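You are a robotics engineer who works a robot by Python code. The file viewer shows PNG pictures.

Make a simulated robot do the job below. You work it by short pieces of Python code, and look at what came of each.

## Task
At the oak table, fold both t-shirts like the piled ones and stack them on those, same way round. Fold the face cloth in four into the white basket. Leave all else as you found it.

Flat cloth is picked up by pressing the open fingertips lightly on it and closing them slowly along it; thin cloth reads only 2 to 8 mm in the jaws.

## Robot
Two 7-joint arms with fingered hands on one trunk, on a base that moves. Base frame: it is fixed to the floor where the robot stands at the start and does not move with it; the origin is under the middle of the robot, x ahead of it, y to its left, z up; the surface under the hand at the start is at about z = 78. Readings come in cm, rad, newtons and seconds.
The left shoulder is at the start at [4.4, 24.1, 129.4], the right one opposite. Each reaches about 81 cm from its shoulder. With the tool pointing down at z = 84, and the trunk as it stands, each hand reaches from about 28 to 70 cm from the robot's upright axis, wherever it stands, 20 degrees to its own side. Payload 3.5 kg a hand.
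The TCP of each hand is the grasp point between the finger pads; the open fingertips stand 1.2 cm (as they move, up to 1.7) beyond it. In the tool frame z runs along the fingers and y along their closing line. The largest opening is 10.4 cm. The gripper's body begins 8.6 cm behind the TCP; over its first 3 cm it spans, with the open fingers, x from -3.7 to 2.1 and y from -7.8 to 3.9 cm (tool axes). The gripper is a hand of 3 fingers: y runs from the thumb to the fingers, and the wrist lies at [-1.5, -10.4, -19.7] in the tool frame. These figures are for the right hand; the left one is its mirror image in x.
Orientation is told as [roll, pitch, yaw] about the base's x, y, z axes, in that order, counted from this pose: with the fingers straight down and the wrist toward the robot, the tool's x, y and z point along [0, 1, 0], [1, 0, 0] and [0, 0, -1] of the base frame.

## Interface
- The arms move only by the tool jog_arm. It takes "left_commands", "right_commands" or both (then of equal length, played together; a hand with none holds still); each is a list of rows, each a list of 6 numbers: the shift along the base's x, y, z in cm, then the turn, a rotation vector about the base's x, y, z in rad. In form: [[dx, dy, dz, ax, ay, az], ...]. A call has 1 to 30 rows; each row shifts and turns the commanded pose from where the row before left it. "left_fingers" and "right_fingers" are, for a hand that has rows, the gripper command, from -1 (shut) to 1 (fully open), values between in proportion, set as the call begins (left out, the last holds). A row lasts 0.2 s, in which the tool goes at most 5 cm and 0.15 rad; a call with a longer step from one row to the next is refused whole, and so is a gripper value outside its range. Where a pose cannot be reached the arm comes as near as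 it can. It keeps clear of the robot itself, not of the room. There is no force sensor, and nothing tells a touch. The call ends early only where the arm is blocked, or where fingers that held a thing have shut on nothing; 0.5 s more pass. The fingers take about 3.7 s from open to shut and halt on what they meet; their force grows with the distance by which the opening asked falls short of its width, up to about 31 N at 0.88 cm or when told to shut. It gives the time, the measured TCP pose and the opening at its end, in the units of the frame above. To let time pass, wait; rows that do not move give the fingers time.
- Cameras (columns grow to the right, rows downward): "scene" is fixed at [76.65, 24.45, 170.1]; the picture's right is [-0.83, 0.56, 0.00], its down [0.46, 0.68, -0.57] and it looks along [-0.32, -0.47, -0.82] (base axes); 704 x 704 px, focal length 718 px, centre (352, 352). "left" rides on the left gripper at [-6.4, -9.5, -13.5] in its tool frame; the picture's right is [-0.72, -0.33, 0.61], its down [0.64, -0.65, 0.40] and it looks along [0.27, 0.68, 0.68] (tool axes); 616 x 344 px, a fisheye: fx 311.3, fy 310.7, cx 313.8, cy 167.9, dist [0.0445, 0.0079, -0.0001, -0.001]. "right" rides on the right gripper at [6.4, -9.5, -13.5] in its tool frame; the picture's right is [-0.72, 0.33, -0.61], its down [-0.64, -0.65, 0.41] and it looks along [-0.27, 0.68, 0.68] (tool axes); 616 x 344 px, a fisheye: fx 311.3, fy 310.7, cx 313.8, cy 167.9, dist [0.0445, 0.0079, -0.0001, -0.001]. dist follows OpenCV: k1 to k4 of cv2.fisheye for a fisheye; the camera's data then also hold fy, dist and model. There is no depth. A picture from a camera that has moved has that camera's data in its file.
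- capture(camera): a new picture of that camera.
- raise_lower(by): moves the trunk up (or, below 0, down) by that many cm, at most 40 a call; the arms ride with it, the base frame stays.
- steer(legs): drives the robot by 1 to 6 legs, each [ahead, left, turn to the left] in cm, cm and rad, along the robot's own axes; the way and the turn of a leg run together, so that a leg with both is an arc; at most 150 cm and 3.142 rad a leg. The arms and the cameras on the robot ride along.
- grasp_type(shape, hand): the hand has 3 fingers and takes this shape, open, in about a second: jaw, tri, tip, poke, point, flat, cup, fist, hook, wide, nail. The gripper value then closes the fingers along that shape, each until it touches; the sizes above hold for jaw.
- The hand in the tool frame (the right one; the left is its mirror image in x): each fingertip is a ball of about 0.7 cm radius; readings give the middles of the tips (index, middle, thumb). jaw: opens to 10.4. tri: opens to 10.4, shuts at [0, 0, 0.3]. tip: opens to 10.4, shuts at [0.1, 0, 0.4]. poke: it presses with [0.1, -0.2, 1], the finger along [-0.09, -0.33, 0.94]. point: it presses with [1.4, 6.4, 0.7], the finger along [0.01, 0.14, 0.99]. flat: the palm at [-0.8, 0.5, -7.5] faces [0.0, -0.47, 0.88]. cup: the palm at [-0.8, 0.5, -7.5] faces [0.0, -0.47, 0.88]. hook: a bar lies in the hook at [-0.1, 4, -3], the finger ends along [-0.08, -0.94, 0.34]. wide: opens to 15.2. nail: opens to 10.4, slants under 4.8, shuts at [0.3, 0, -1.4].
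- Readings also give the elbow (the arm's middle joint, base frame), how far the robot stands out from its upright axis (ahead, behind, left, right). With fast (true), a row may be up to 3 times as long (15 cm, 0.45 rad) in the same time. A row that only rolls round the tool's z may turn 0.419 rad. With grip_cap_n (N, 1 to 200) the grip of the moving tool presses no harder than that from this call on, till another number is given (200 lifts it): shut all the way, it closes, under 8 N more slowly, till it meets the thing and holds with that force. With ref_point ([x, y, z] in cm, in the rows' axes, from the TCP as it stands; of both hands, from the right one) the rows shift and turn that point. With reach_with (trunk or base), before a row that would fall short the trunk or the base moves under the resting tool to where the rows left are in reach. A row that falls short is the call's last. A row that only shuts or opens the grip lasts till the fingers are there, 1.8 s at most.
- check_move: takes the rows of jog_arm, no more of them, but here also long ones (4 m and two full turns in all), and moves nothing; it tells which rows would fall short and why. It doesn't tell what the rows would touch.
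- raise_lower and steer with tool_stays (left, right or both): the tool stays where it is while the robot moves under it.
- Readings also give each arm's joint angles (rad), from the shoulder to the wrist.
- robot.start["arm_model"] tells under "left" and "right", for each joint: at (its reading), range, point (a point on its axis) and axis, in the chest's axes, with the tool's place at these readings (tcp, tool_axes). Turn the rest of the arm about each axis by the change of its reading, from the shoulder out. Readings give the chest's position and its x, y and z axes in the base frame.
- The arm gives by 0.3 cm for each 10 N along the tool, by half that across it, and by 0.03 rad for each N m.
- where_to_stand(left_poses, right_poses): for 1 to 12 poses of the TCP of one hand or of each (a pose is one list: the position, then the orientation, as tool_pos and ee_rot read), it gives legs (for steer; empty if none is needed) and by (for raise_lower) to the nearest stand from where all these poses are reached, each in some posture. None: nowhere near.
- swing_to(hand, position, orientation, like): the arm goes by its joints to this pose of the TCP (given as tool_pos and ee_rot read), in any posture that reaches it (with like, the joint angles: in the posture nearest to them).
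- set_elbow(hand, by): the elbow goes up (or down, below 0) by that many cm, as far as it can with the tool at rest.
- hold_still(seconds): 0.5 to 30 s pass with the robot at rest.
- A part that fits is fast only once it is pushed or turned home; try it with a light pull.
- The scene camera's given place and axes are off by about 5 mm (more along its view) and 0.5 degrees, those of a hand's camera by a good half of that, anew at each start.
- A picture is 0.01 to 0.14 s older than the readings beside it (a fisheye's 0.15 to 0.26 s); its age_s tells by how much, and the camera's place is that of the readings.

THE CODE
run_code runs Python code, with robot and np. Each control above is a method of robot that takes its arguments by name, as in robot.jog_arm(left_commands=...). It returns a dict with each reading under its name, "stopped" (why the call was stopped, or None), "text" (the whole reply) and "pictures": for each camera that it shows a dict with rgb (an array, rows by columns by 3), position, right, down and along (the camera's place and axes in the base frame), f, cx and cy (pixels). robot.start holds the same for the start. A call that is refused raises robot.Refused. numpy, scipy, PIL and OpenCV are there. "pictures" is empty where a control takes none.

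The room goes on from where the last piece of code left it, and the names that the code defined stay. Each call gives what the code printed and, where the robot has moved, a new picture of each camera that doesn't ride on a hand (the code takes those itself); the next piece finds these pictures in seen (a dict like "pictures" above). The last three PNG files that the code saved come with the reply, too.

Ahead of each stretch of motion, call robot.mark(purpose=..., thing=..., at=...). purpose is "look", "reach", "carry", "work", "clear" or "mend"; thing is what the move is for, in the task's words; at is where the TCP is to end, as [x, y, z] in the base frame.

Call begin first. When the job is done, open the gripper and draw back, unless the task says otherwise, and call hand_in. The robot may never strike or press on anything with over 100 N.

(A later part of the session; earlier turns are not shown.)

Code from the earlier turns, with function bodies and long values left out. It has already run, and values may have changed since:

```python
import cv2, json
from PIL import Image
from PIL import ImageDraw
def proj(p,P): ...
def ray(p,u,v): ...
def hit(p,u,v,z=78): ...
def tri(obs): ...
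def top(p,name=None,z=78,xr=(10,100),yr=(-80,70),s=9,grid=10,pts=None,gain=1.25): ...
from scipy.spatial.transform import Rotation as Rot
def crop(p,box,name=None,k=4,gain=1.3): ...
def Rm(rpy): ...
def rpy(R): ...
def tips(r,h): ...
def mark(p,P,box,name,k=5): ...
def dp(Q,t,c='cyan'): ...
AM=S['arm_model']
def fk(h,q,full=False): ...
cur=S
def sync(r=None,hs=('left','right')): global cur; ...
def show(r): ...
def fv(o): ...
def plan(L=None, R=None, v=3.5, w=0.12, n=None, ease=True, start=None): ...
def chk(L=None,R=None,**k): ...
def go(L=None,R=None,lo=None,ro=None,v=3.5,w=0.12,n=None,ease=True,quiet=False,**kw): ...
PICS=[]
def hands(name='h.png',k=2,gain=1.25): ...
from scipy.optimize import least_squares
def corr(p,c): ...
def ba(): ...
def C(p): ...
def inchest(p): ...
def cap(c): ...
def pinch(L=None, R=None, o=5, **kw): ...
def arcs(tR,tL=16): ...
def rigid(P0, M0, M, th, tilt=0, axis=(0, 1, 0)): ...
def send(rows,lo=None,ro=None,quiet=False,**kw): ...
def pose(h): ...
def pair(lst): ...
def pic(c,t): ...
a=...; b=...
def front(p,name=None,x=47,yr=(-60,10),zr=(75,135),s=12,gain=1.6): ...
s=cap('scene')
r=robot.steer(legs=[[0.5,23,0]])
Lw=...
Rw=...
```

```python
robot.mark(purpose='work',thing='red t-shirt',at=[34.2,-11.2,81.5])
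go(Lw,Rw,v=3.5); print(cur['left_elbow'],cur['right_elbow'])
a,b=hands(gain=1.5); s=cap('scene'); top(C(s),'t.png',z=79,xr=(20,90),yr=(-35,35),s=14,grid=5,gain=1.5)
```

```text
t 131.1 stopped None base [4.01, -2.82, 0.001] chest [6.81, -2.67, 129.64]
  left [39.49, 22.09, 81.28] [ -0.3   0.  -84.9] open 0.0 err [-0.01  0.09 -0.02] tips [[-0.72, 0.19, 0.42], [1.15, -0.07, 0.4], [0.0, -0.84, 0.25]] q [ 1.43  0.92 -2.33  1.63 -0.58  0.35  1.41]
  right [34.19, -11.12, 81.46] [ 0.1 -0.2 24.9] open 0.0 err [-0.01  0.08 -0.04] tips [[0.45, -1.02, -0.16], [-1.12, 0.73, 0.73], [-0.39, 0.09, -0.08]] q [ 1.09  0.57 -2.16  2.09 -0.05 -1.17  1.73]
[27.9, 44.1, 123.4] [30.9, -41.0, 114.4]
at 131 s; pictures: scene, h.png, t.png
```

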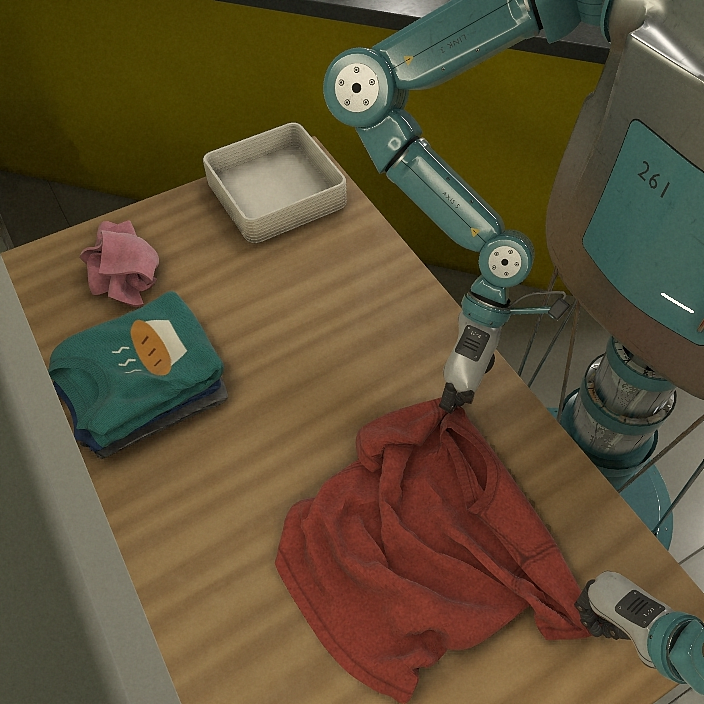

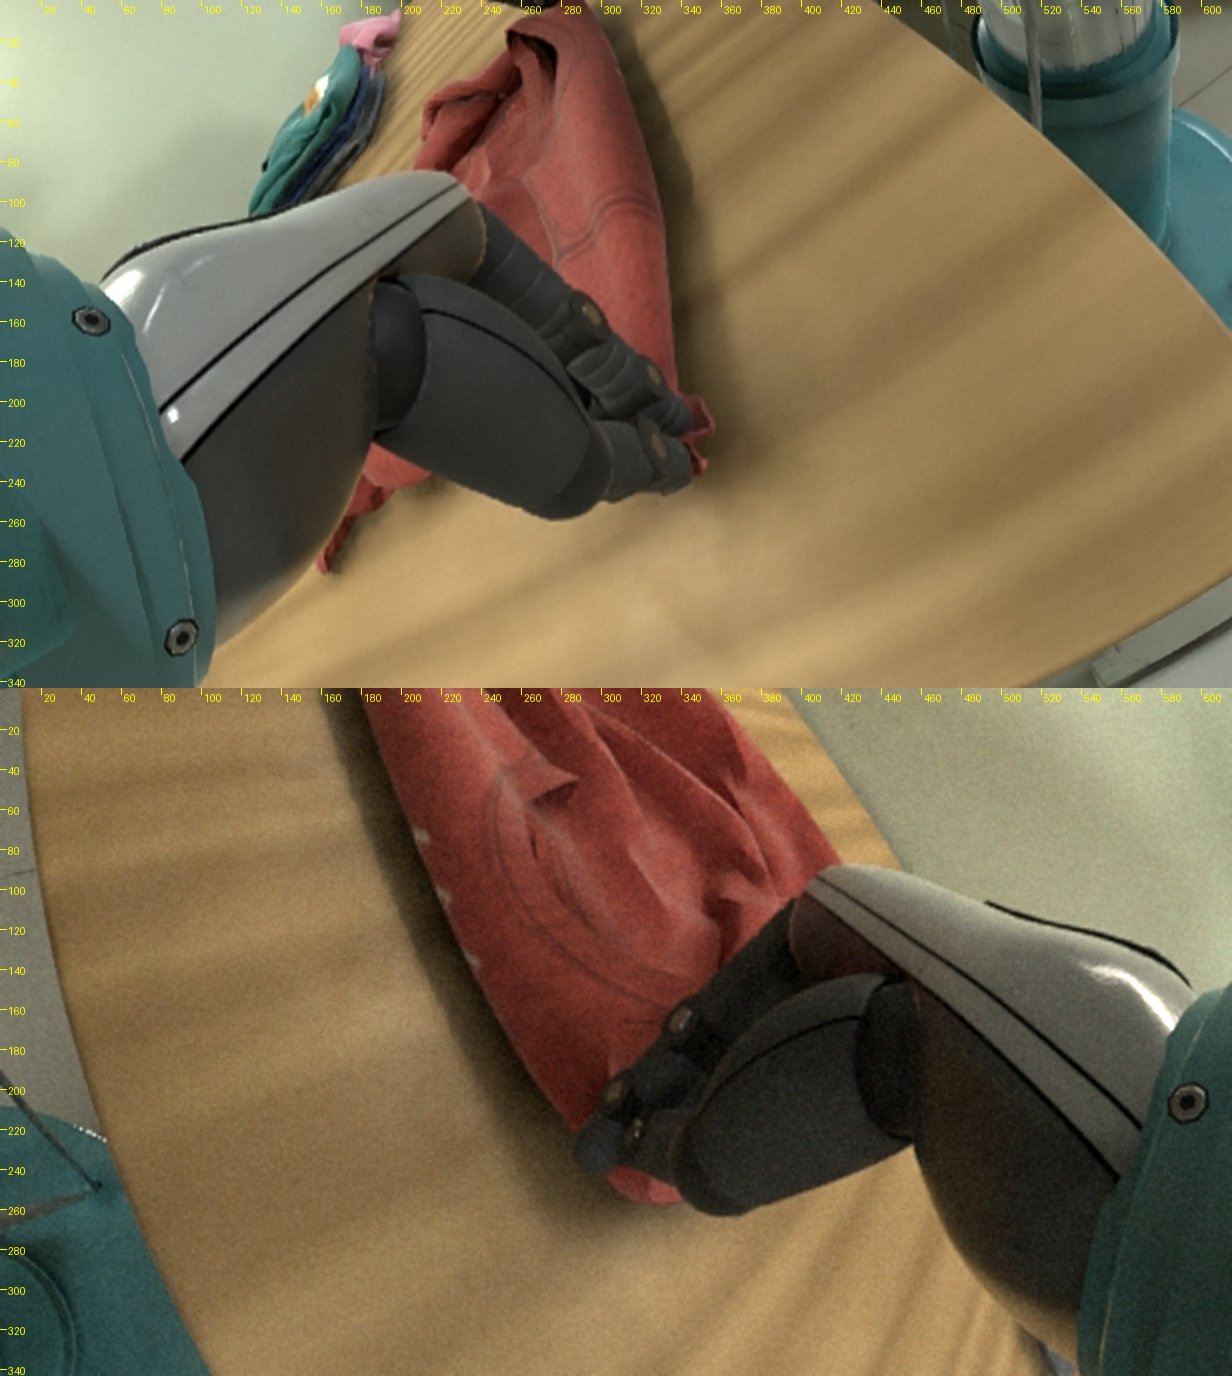

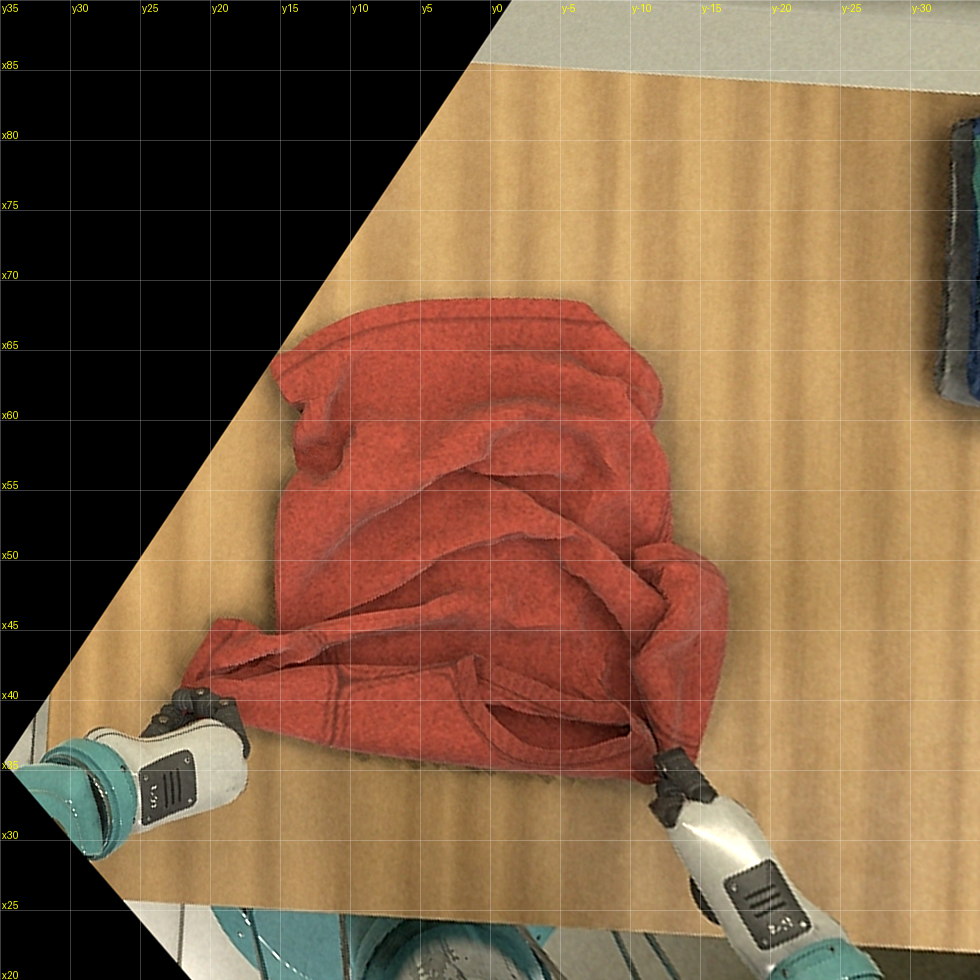

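```python
show(cur)
s=cap('scene'); crop(s,(330,370,620,660),'a.png',k=5,gain=1.9)
crop(a,(190,0,370,160),'b.png',k=6,gain=1.6)
```

```text
t 131.1 stopped None base [4.01, -2.82, 0.001] chest [6.81, -2.67, 129.64]
  left [39.49, 22.09, 81.28] [ -0.3   0.  -84.9] open 0.0 err [-0.01  0.09 -0.02] tips [[-0.72, 0.19, 0.42], [1.15, -0.07, 0.4], [0.0, -0.84, 0.25]] q [ 1.43  0.92 -2.33  1.63 -0.58  0.35  1.41]
  right [34.19, -11.12, 81.46] [ 0.1 -0.2 24.9] open 0.0 err [-0.01  0.08 -0.04] tips [[0.45, -1.02, -0.16], [-1.12, 0.73, 0.73], [-0.39, 0.09, -0.08]] q [ 1.09  0.57 -2.16  2.09 -0.05 -1.17  1.73]
at 131 s; pictures: a.png, b.png
```

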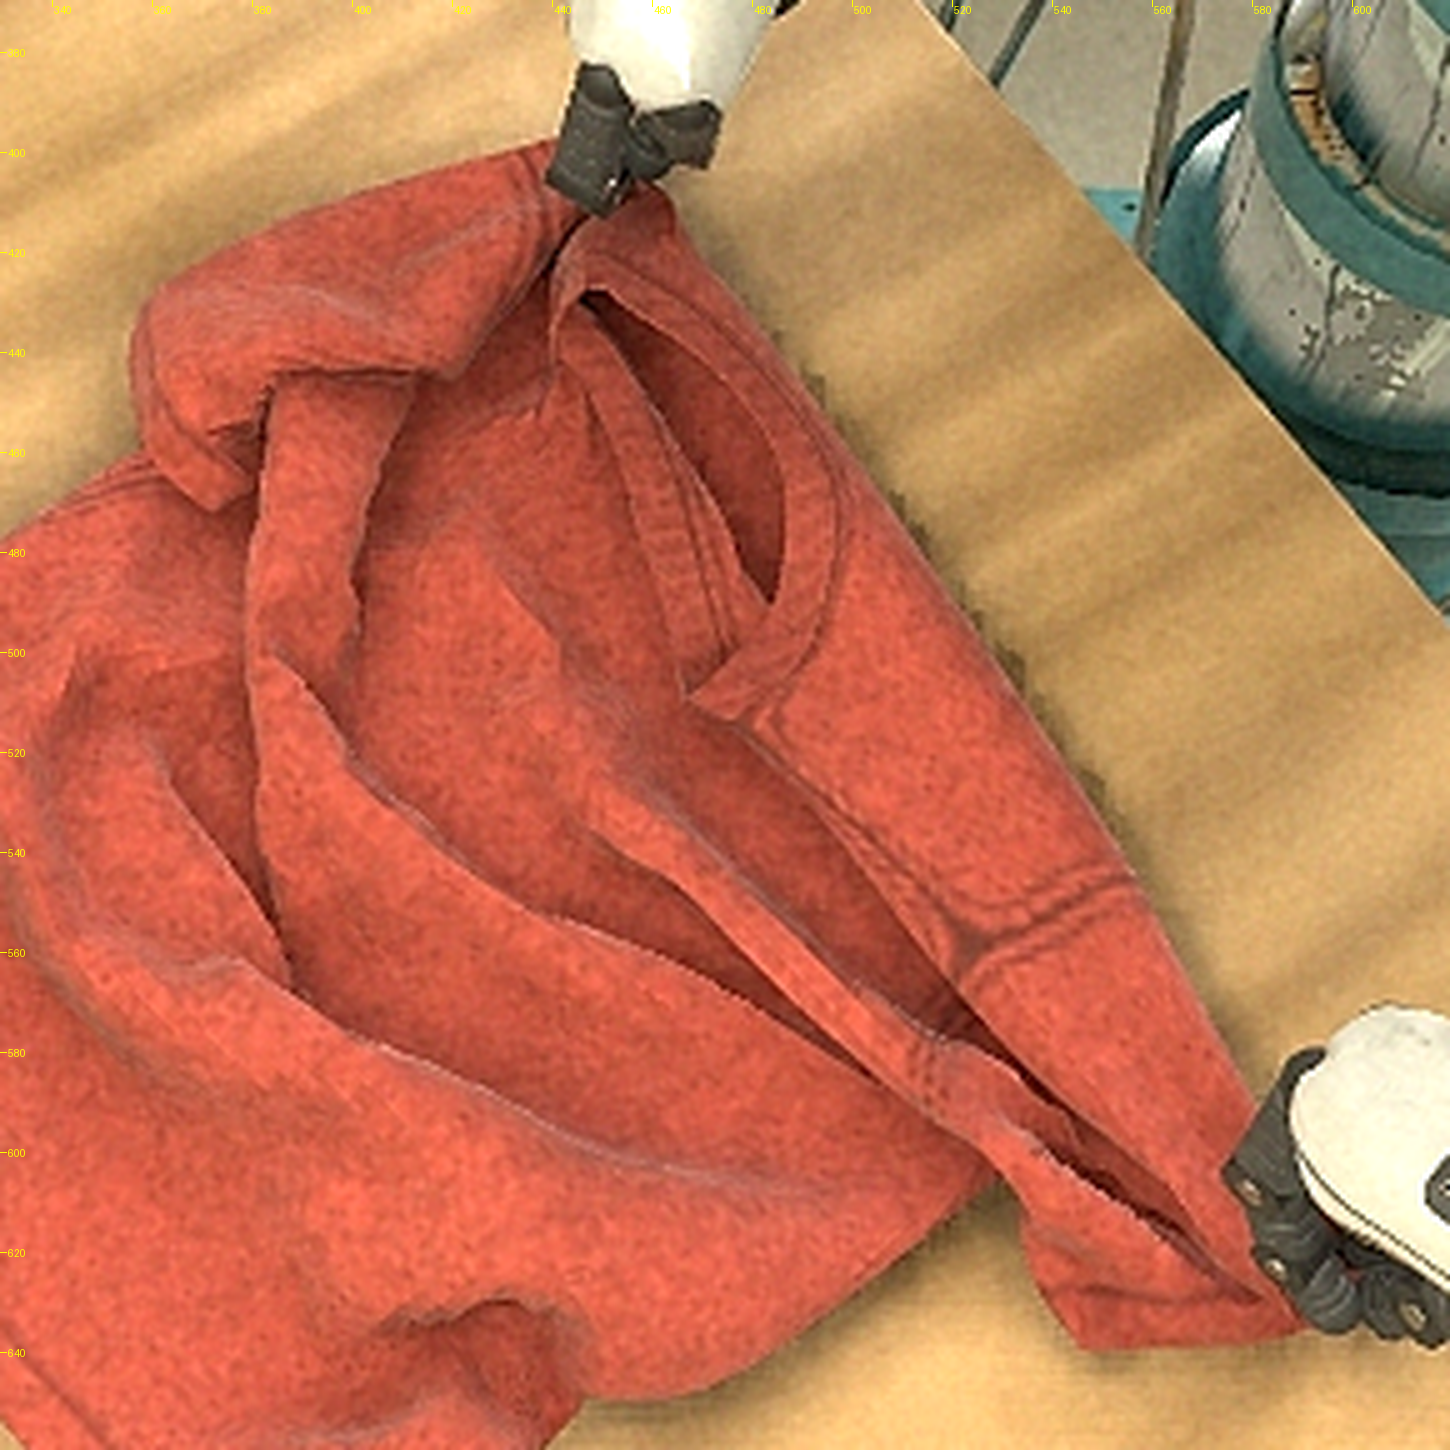

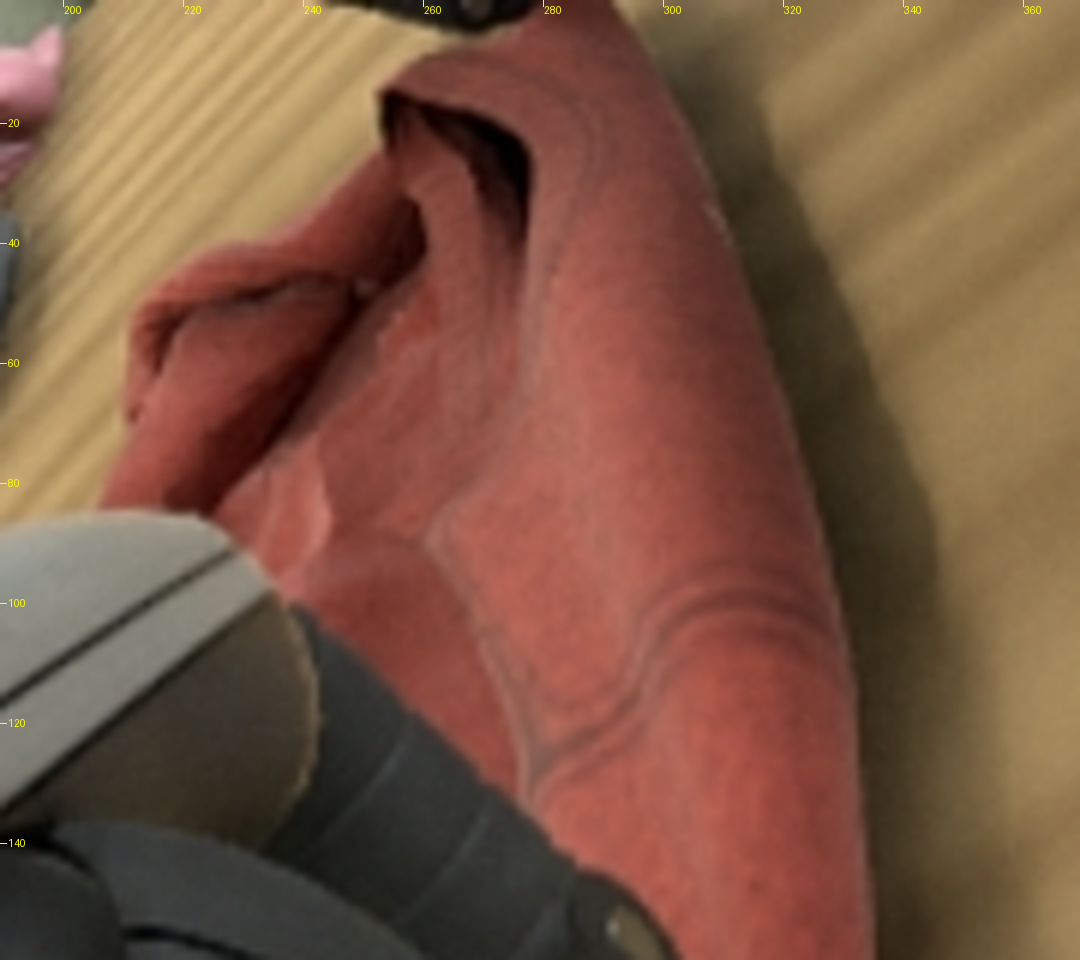

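```python
print(tri([(C(s),467,508),(C(b),287,46)])); print(tri([(C(s),523,559),(C(a),278,128)])); print(tri([(C(s),445,428),(C(a),253,15)]))
robot.mark(purpose='clear',thing='red t-shirt',at=[33,-12,89])
go([[39.5,22.3,81.3]],[[34.1,-11.3,81.3]],lo=3.5,ro=3.5,n=6,quiet=True)
Lw=[[39,24.5,83],[38,20,89,0,0,-50]]; Rw=[[33.2,-12,83.5],[34,-10,89,0,0,35]]
if chk(Lw,Rw,v=2):
    go(Lw,Rw,v=2)
    a,b=hands(gain=1.5); s=cap('scene'); top(C(s),'t.png',z=79,xr=(22,75),yr=(-28,30),s=20,grid=5,gain=1.7)
```

```text
(array([43.60341074,  1.71687034, 80.47768831]), [array([1.9, 0.9]), array([2.4, 1.9])])
(array([41.67099393, 10.46437742, 79.85181606]), [array([ 0.5, -2.2]), array([-0.5,  3.1])])
(array([39.26519932, -9.02046735, 82.32346781]), [array([ 1.1, -1.8]), array([-0.5,  2.1])])
9 rows: every row is in reach
t 138.4 stopped None base [4.01, -2.82, 0.001] chest [6.85, -2.66, 129.55]
  left [38.0, 20.07, 89.02] [ -0.1  -0.2 -50. ] open 3.58 err [0.   0.07 0.02] tips [[-0.59, 2.54, 0.42], [1.09, 2.56, 0.44], [-0.04, -2.53, 0.24]] q [-0.13  0.68 -0.14  2.16 -2.24  1.17  2.7 ]
  right [34.01, -9.93, 89.08] [-0.2  0.1 34.9] open 3.49 err [0.01 0.07 0.08] tips [[0.59, 2.47, 0.46], [-1.07, 2.52, 0.45], [0.01, -2.64, 0.31]] q [ 1.3   0.62 -2.14  2.32  0.13 -1.16  1.55]
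at 138 s; pictures: scene, h.png, t.png
```

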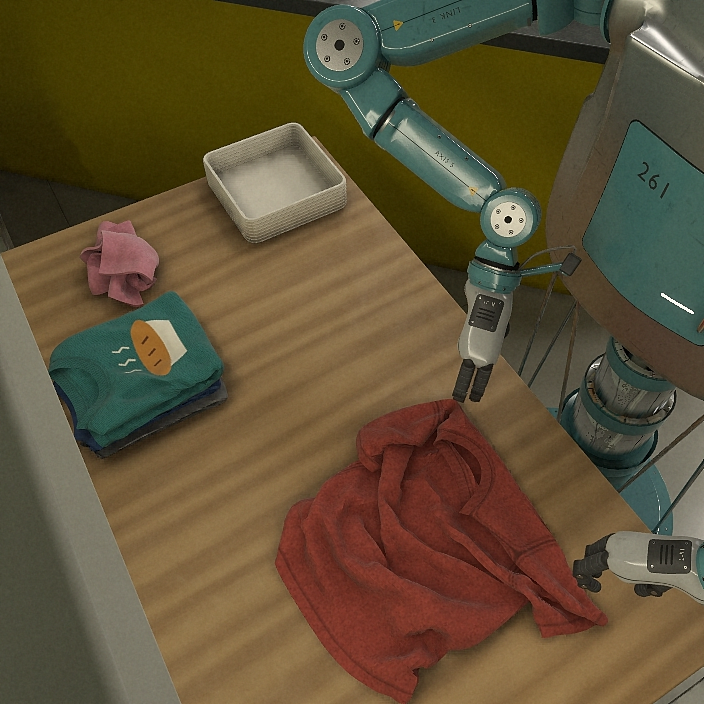

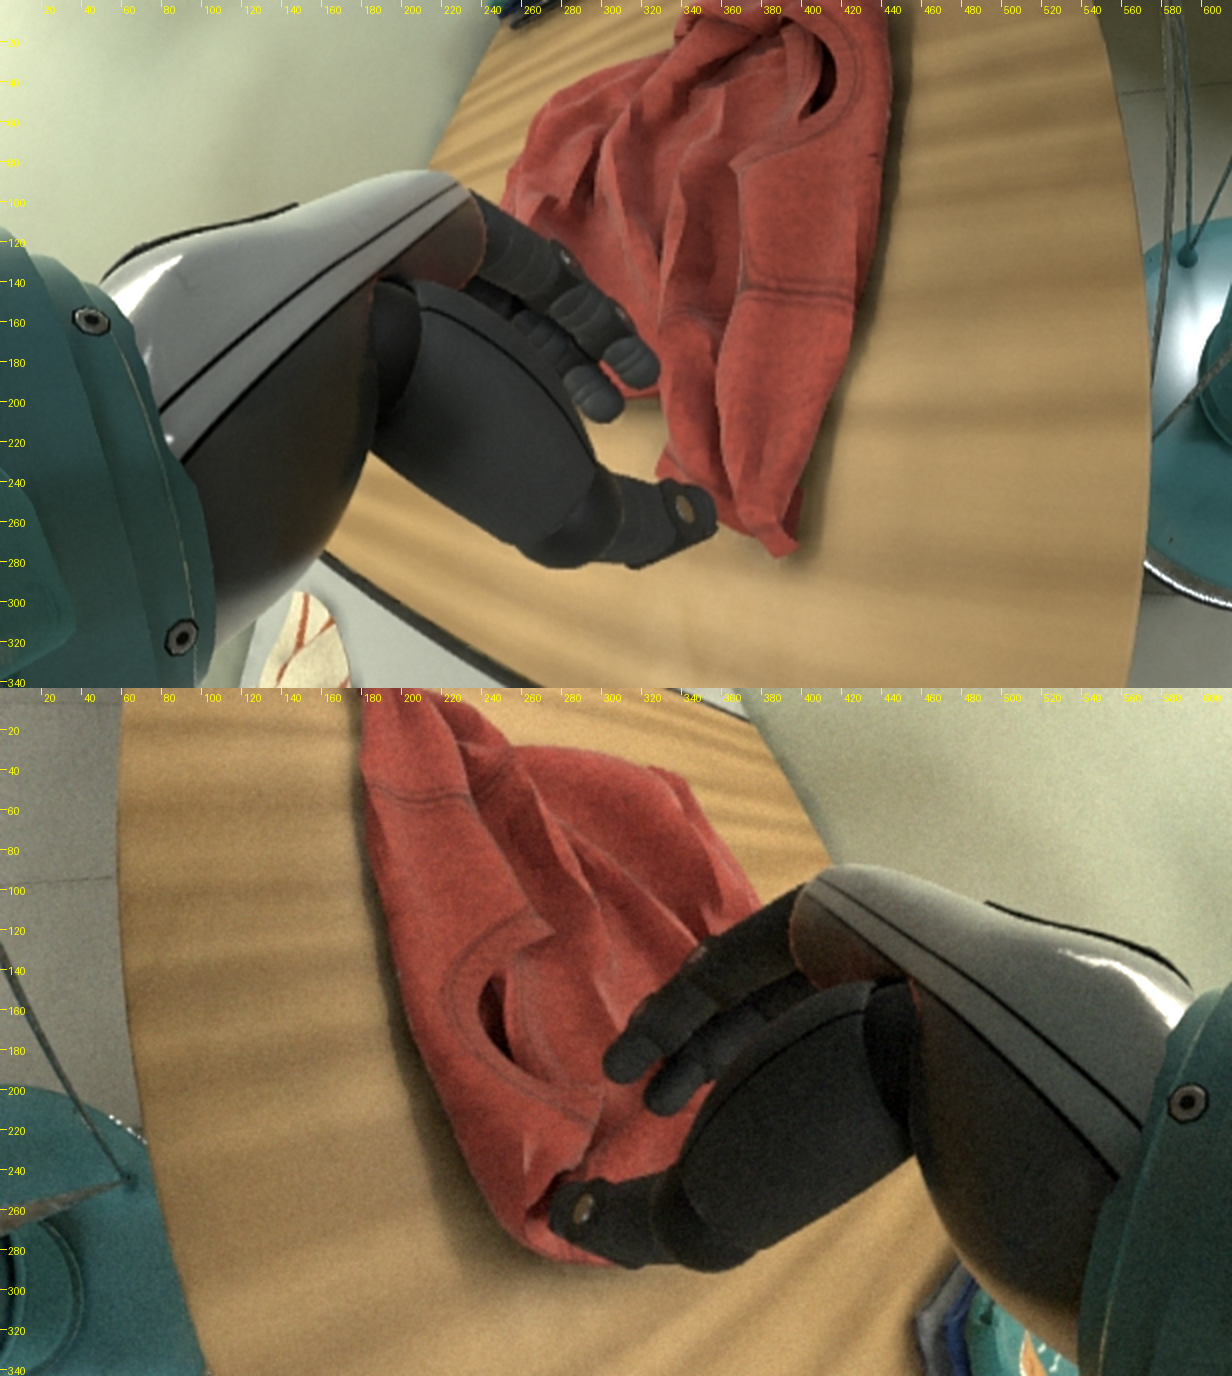

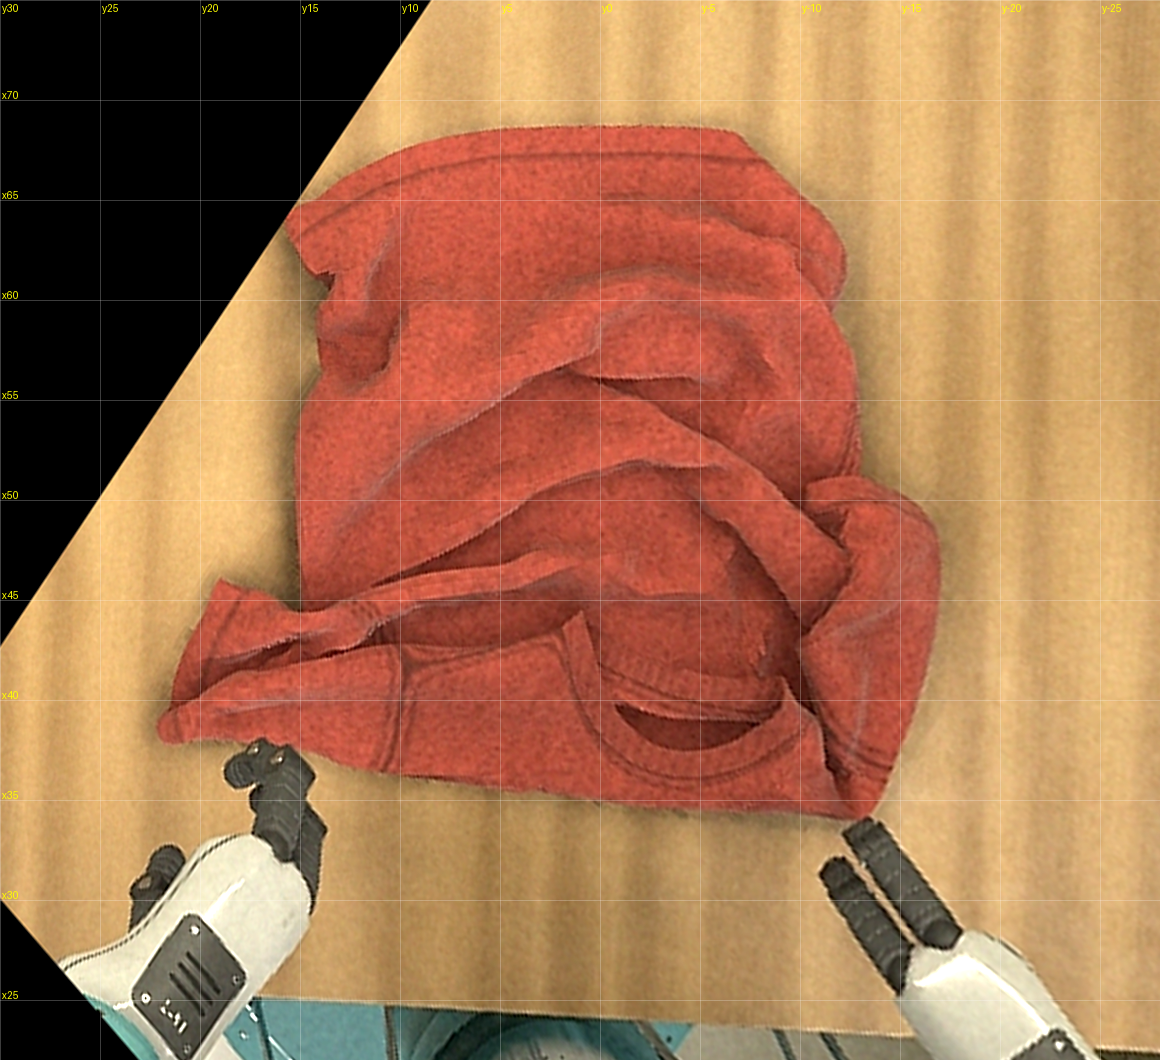

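```python
def chest(r=None):
    r=r or cur; return np.array(r['chest position']),np.array(r['chest axes']).T
def fkw(h,q,r=None):
    c,A=chest(r); P,T,pts,axs=fk(h,q,True); return A@P+c,A@T,pts@A.T+c
def ik(h,P,rp,q0,r=None):
    Rt=Rm(np.radians(rp)); rg=np.array(AM[h]['range'])
    def f(q):
        p,T,_=fkw(h,q,r); return np.r_[p-P,20*Rot.from_matrix(T@Rt.T).as_rotvec(),0.1*(q-q0)]
    s=least_squares(f,np.clip(q0,rg[:,0]+.03,rg[:,1]-.03),bounds=(rg[:,0]+.02,rg[:,1]-.02)); return s.x,np.linalg.norm(s.fun[:6])
qa=np.array(cur['left_joint angles'])
qb,e=ik('left',np.array([43,10,91.]),[0,12,-3],np.array([1.1,0.7,-1.6,2.1,0.4,-1.3,1.5])); print(qb.round(2),e)
for t in np.linspace(0,1,9):
    p,T,pts=fkw('left',qa+(qb-qa)*t); print(p.round(1),(p+T@[-6.4,-9.5,-13.5]).round(1),pts[3].round(1))
print(robot.check_move(left_commands=plan([[43,10,88,0,12,-3]],None)[0]['left'].tolist())['text'])
```

```text
[ 1.12  0.7  -1.6   2.08  0.61 -1.38  1.43] 0.00020648397708535868
[38. 20. 89.] [ 27.   23.2 102.5] [  6.8  40.  105.6]
[40.7  8.4 96.5] [ 28.7  18.3 104.8] [ 10.4  39.7 105.3]
[ 42.2   1.2 105.3] [ 30.   13.8 108.1] [ 14.   39.4 105.6]
[ 44.3  -1.9 112.1] [ 31.3  10.1 111.5] [ 17.4  39.1 106.4]
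[ 47.6  -3.  114.5] [ 33.1   7.1 114.2] [ 20.7  38.9 107.7]
[ 50.8  -3.3 111.6] [ 35.3   4.5 115.1] [ 23.6  38.7 109.5]
[ 51.6  -2.  104.7] [ 37.    2.6 113.5] [ 26.3  38.6 111.7]
[48.9  2.2 96.5] [ 37.5   2.2 110. ] [ 28.5  38.6 114.2]
[43. 10. 91.] [ 36.2   3.9 106.2] [ 30.4  38.6 117. ]
left hand would fall short: row 6, 7, 8, 9 (row 6: joint 5, 7 at its end (1 is at the shoulder); short by 1.7 cm and 0.122 rad; another posture of the arm reaches the last pose; with reach_with the robot looks for a place from which the rows are in reach)
left fingertips at the last pose, as now bent (base frame): [[45.4, 9.4, 87.1], [45.4, 11.1, 87.1], [40.4, 10.2, 88.3]]
at 138 s; pictures: scene
```

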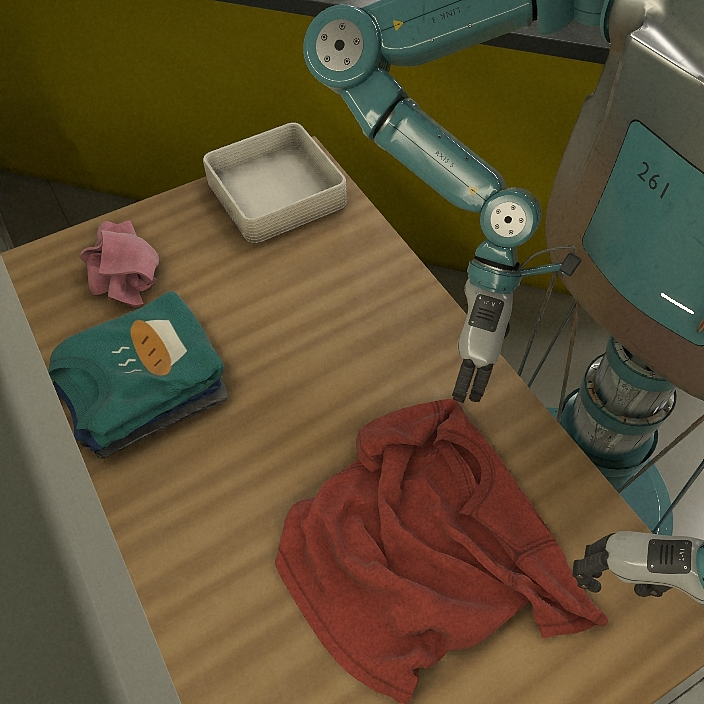

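```python
robot.mark(purpose='reach',thing='red t-shirt',at=[40.3,-15.2,85])
Rw=[[38,-14,88,0,-5,65],[40.3,-15.2,85,0,-10,82]]
if chk(None,Rw):
    go(None,Rw,quiet=True)
    robot.mark(purpose='reach',thing='red t-shirt',at=[42.3,9,88])
    try:
        r=robot.swing_to(hand='left',position=[42.3,9,89],orientation=list(np.radians([0,12,-3])),like=qb.tolist()); sync(r); show(r)
    except robot.Refused as e: print('refused',e)
    a,b=hands(gain=1.5)
    top(C(a),'t.png',z=79.8,xr=(30,55),yr=(-5,25),s=24,grid=5,pts=tips(cur,'left'),gain=1.6);top(C(b),'t2.png',z=79.5,xr=(30,55),yr=(-25,5),s=24,grid=5,pts=tips(cur,'right'),gain=1.6)
```

```text
9 rows: every row is in reach
t 144.4 stopped None base [4.01, -2.82, 0.001] chest [6.84, -2.66, 129.52]
  left [42.32, 9.03, 89.05] [-0.1 11.9 -3. ] open 3.58 err [0. 0. 0.] tips [[-0.59, 2.54, 0.42], [1.09, 2.56, 0.44], [-0.04, -2.53, 0.24]] q [ 1.03  0.66 -1.57  2.05  0.54 -1.4   1.43]
  right [40.23, -15.17, 85.07] [ 0.3 -9.9 82. ] open 3.49 err [0. 0. 0.] tips [[0.59, 2.47, 0.46], [-1.07, 2.52, 0.45], [0.01, -2.64, 0.31]] q [ 1.48  0.74 -2.35  1.78  0.04  0.14  1.01]
at 144 s; pictures: scene, h.png, t.png, t2.png
```

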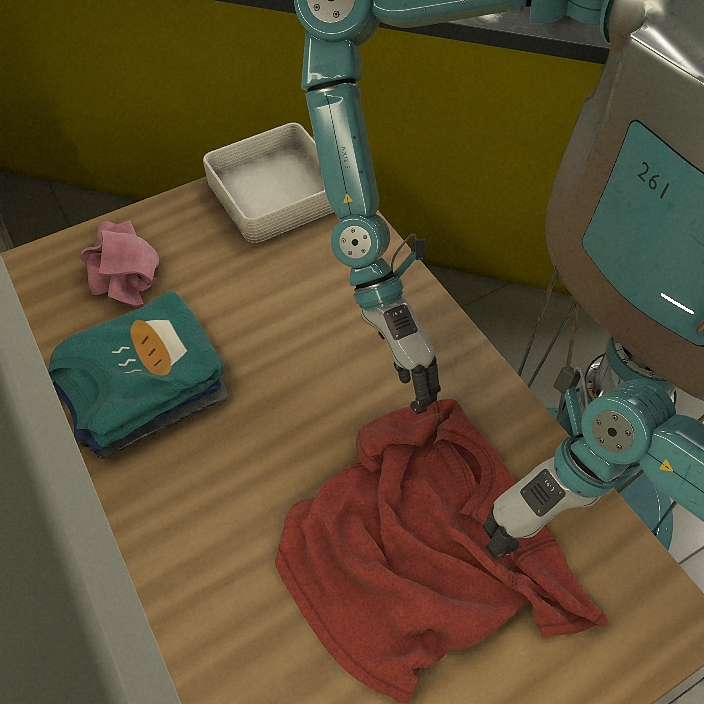

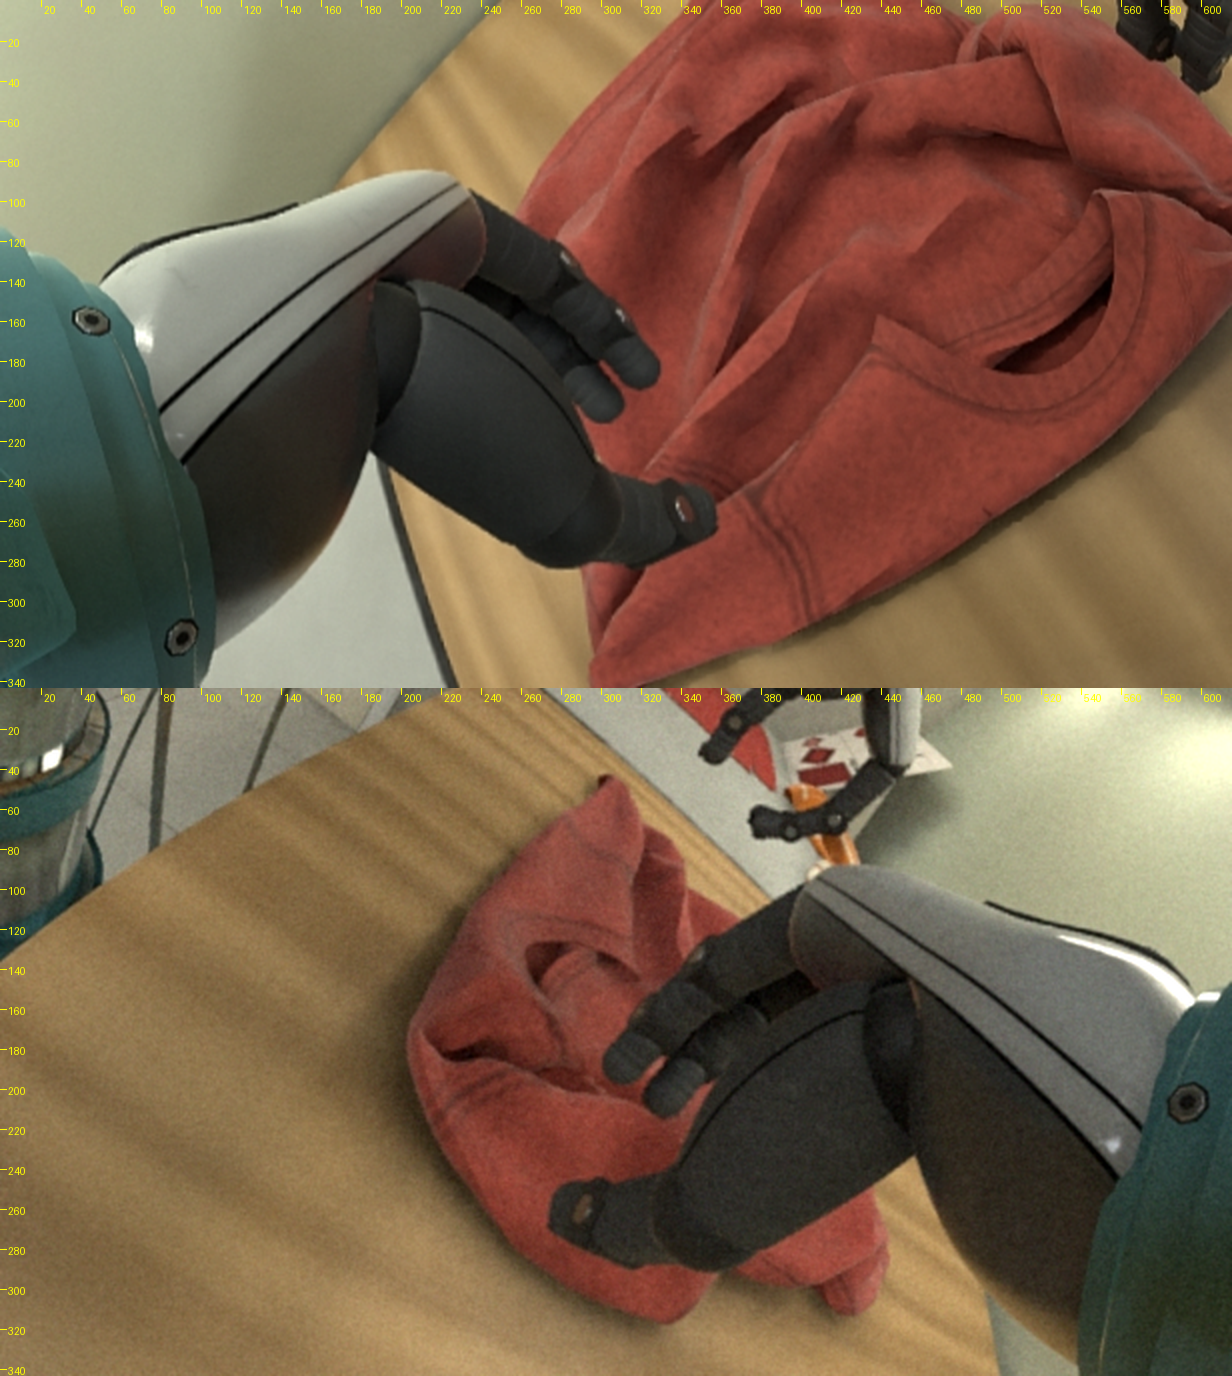

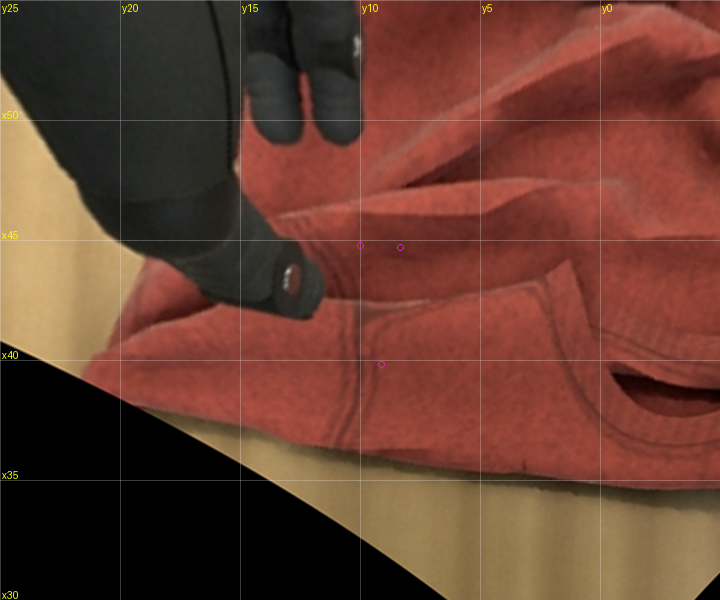

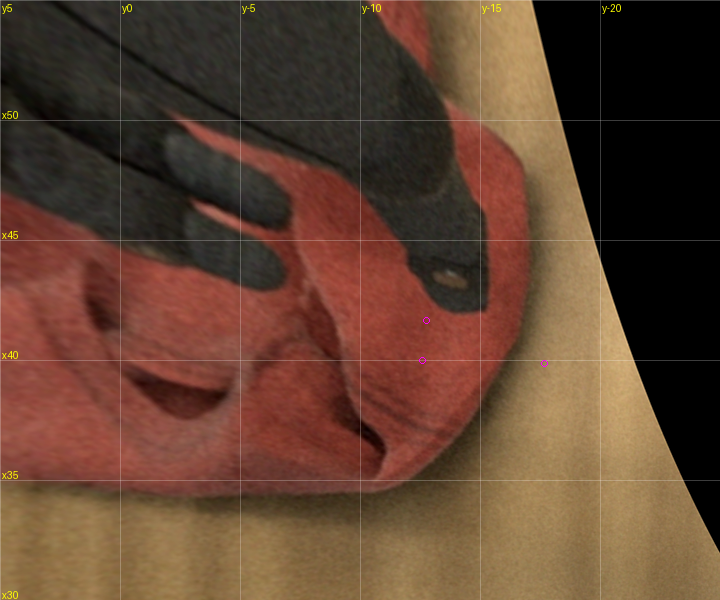

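```python
s=cap('scene')
crop(a,(450,0,616,150),'a.png',k=7,gain=1.8); crop(b,(195,120,365,320),'b.png',k=6,gain=1.9)
s2=[p for p in PICS if p['cam']=='scene' and abs(p['r'].get('time_s',0)-138.4)<.3][0]
crop(s2,(345,385,495,495),'c.png',k=9,gain=2.1)
```

```text
at 144 s; pictures: a.png, b.png, c.png
```

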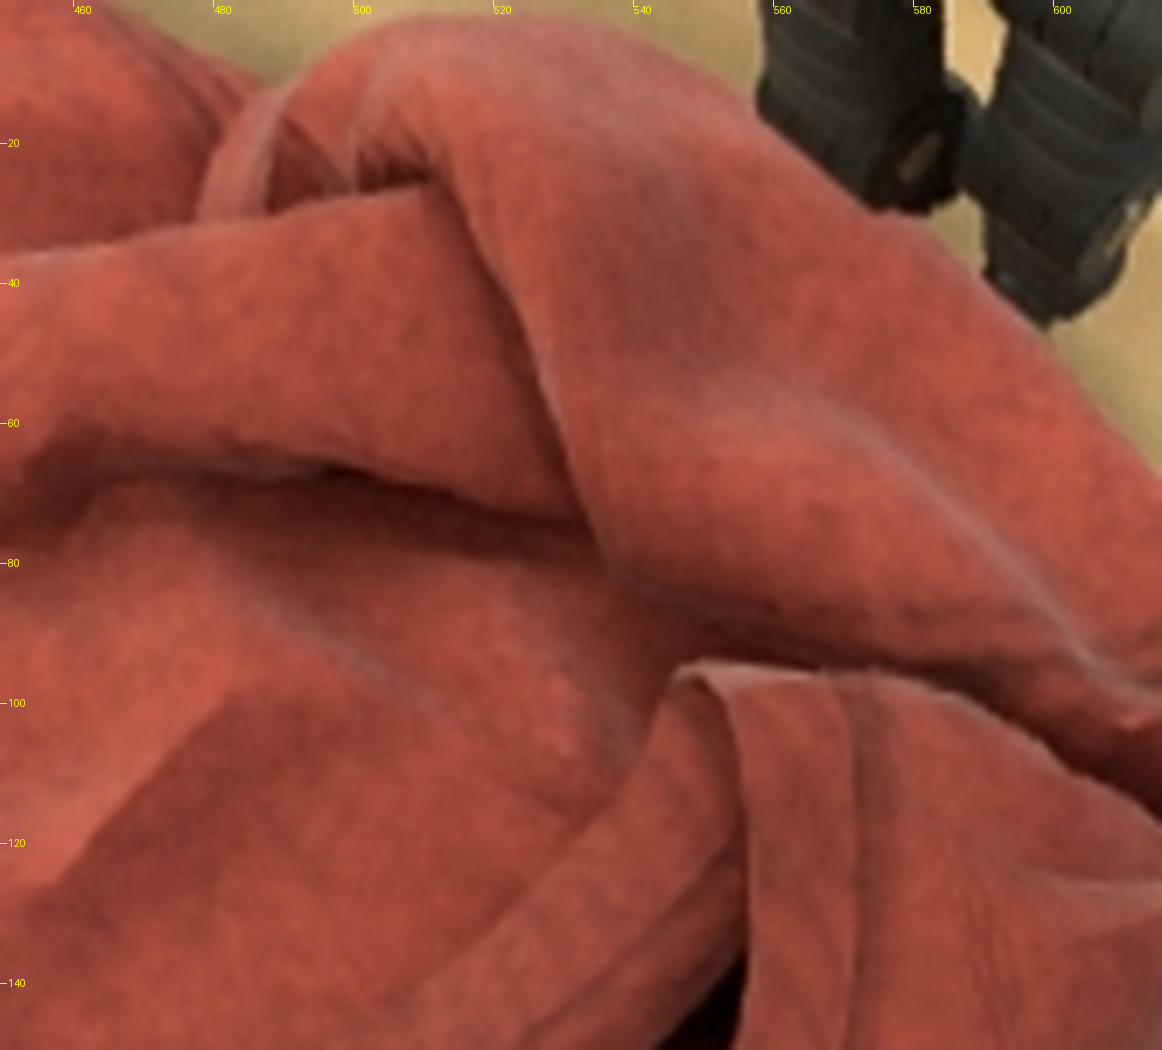

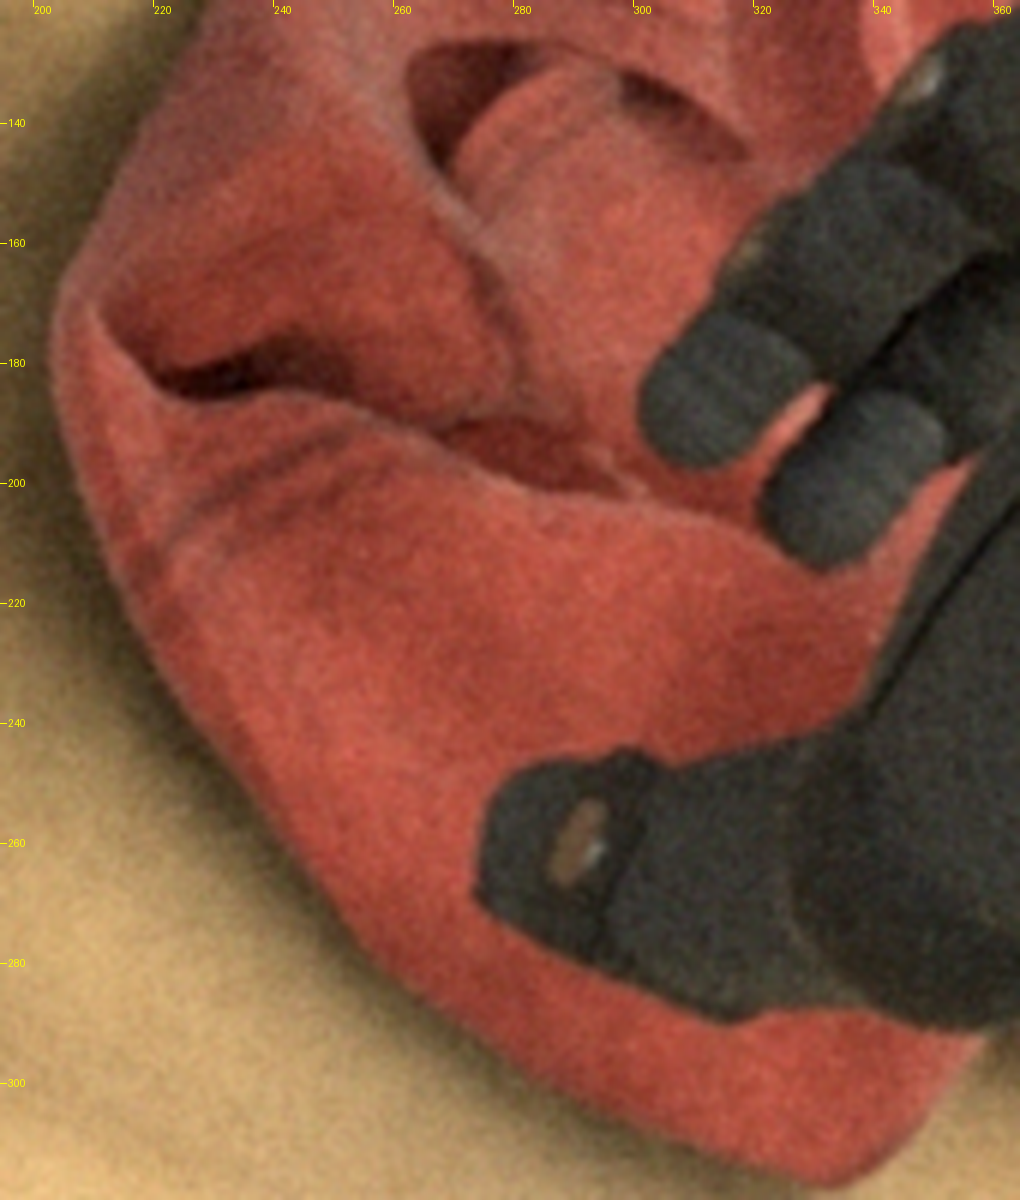

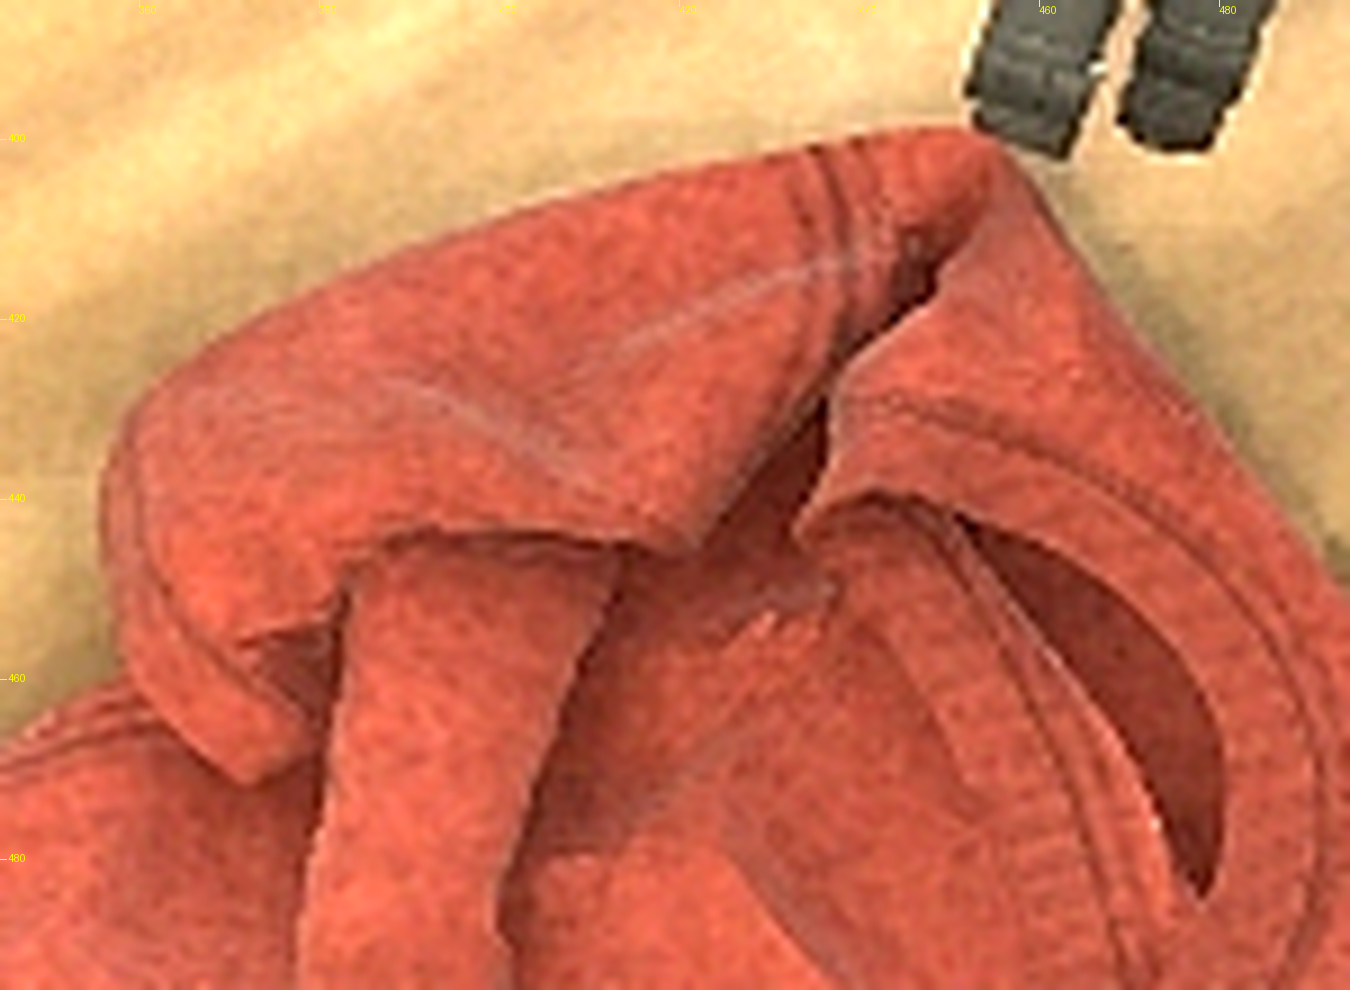

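```python
for n,o in dict(shL=[(C(s2),421,445.5),(C(a),537,82)],ridge=[(C(s2),412.5,446),(C(a),534,74)],neckL=[(C(s2),433.5,443),(C(a),546,96),(C(b),301,203)],lobe=[(C(s2),437,414),(C(b),222,210)],
  shR=[(C(s2),521,559),(C(a),375,246)],neckR=[(C(s2),458.5,513),(C(a),437,157)],arm=[(C(s2),555,541),(C(a),404,309)]).items():
    X,e=tri(o); print(n,X.round(2),e)
crop(s2,(440,480,620,650),'c.png',k=6,gain=2.0); crop(a,(290,140,470,344),'a.png',k=5,gain=1.8)
```

```text
shL [42.94 -9.39 79.44] [array([0.7, 1.6]), array([ 2.1, -2. ])]
ridge [ 43.79 -10.16  78.87] [array([0.8, 1.9]), array([ 2.4, -2.2])]
neckL [41.89 -8.64 80.34] [array([-2.1,  1.4]), array([-1.6, -7.5]), array([-7.6, -7. ])]
lobe [ 37.39 -12.61  78.77] [array([ 1.6, -0.2]), array([1.5, 2.8])]
shR [42.07 10.26 79.4 ] [array([-1.6, -0.6]), array([-0.8,  2.3])]
neckR [44.58  1.22 79.11] [array([0.9, 0.8]), array([ 1. , -1.6])]
arm [36.6  11.11 79.28] [array([0.5, 0. ]), array([ 0.2, -0.8])]
at 144 s; pictures: c.png, a.png
```

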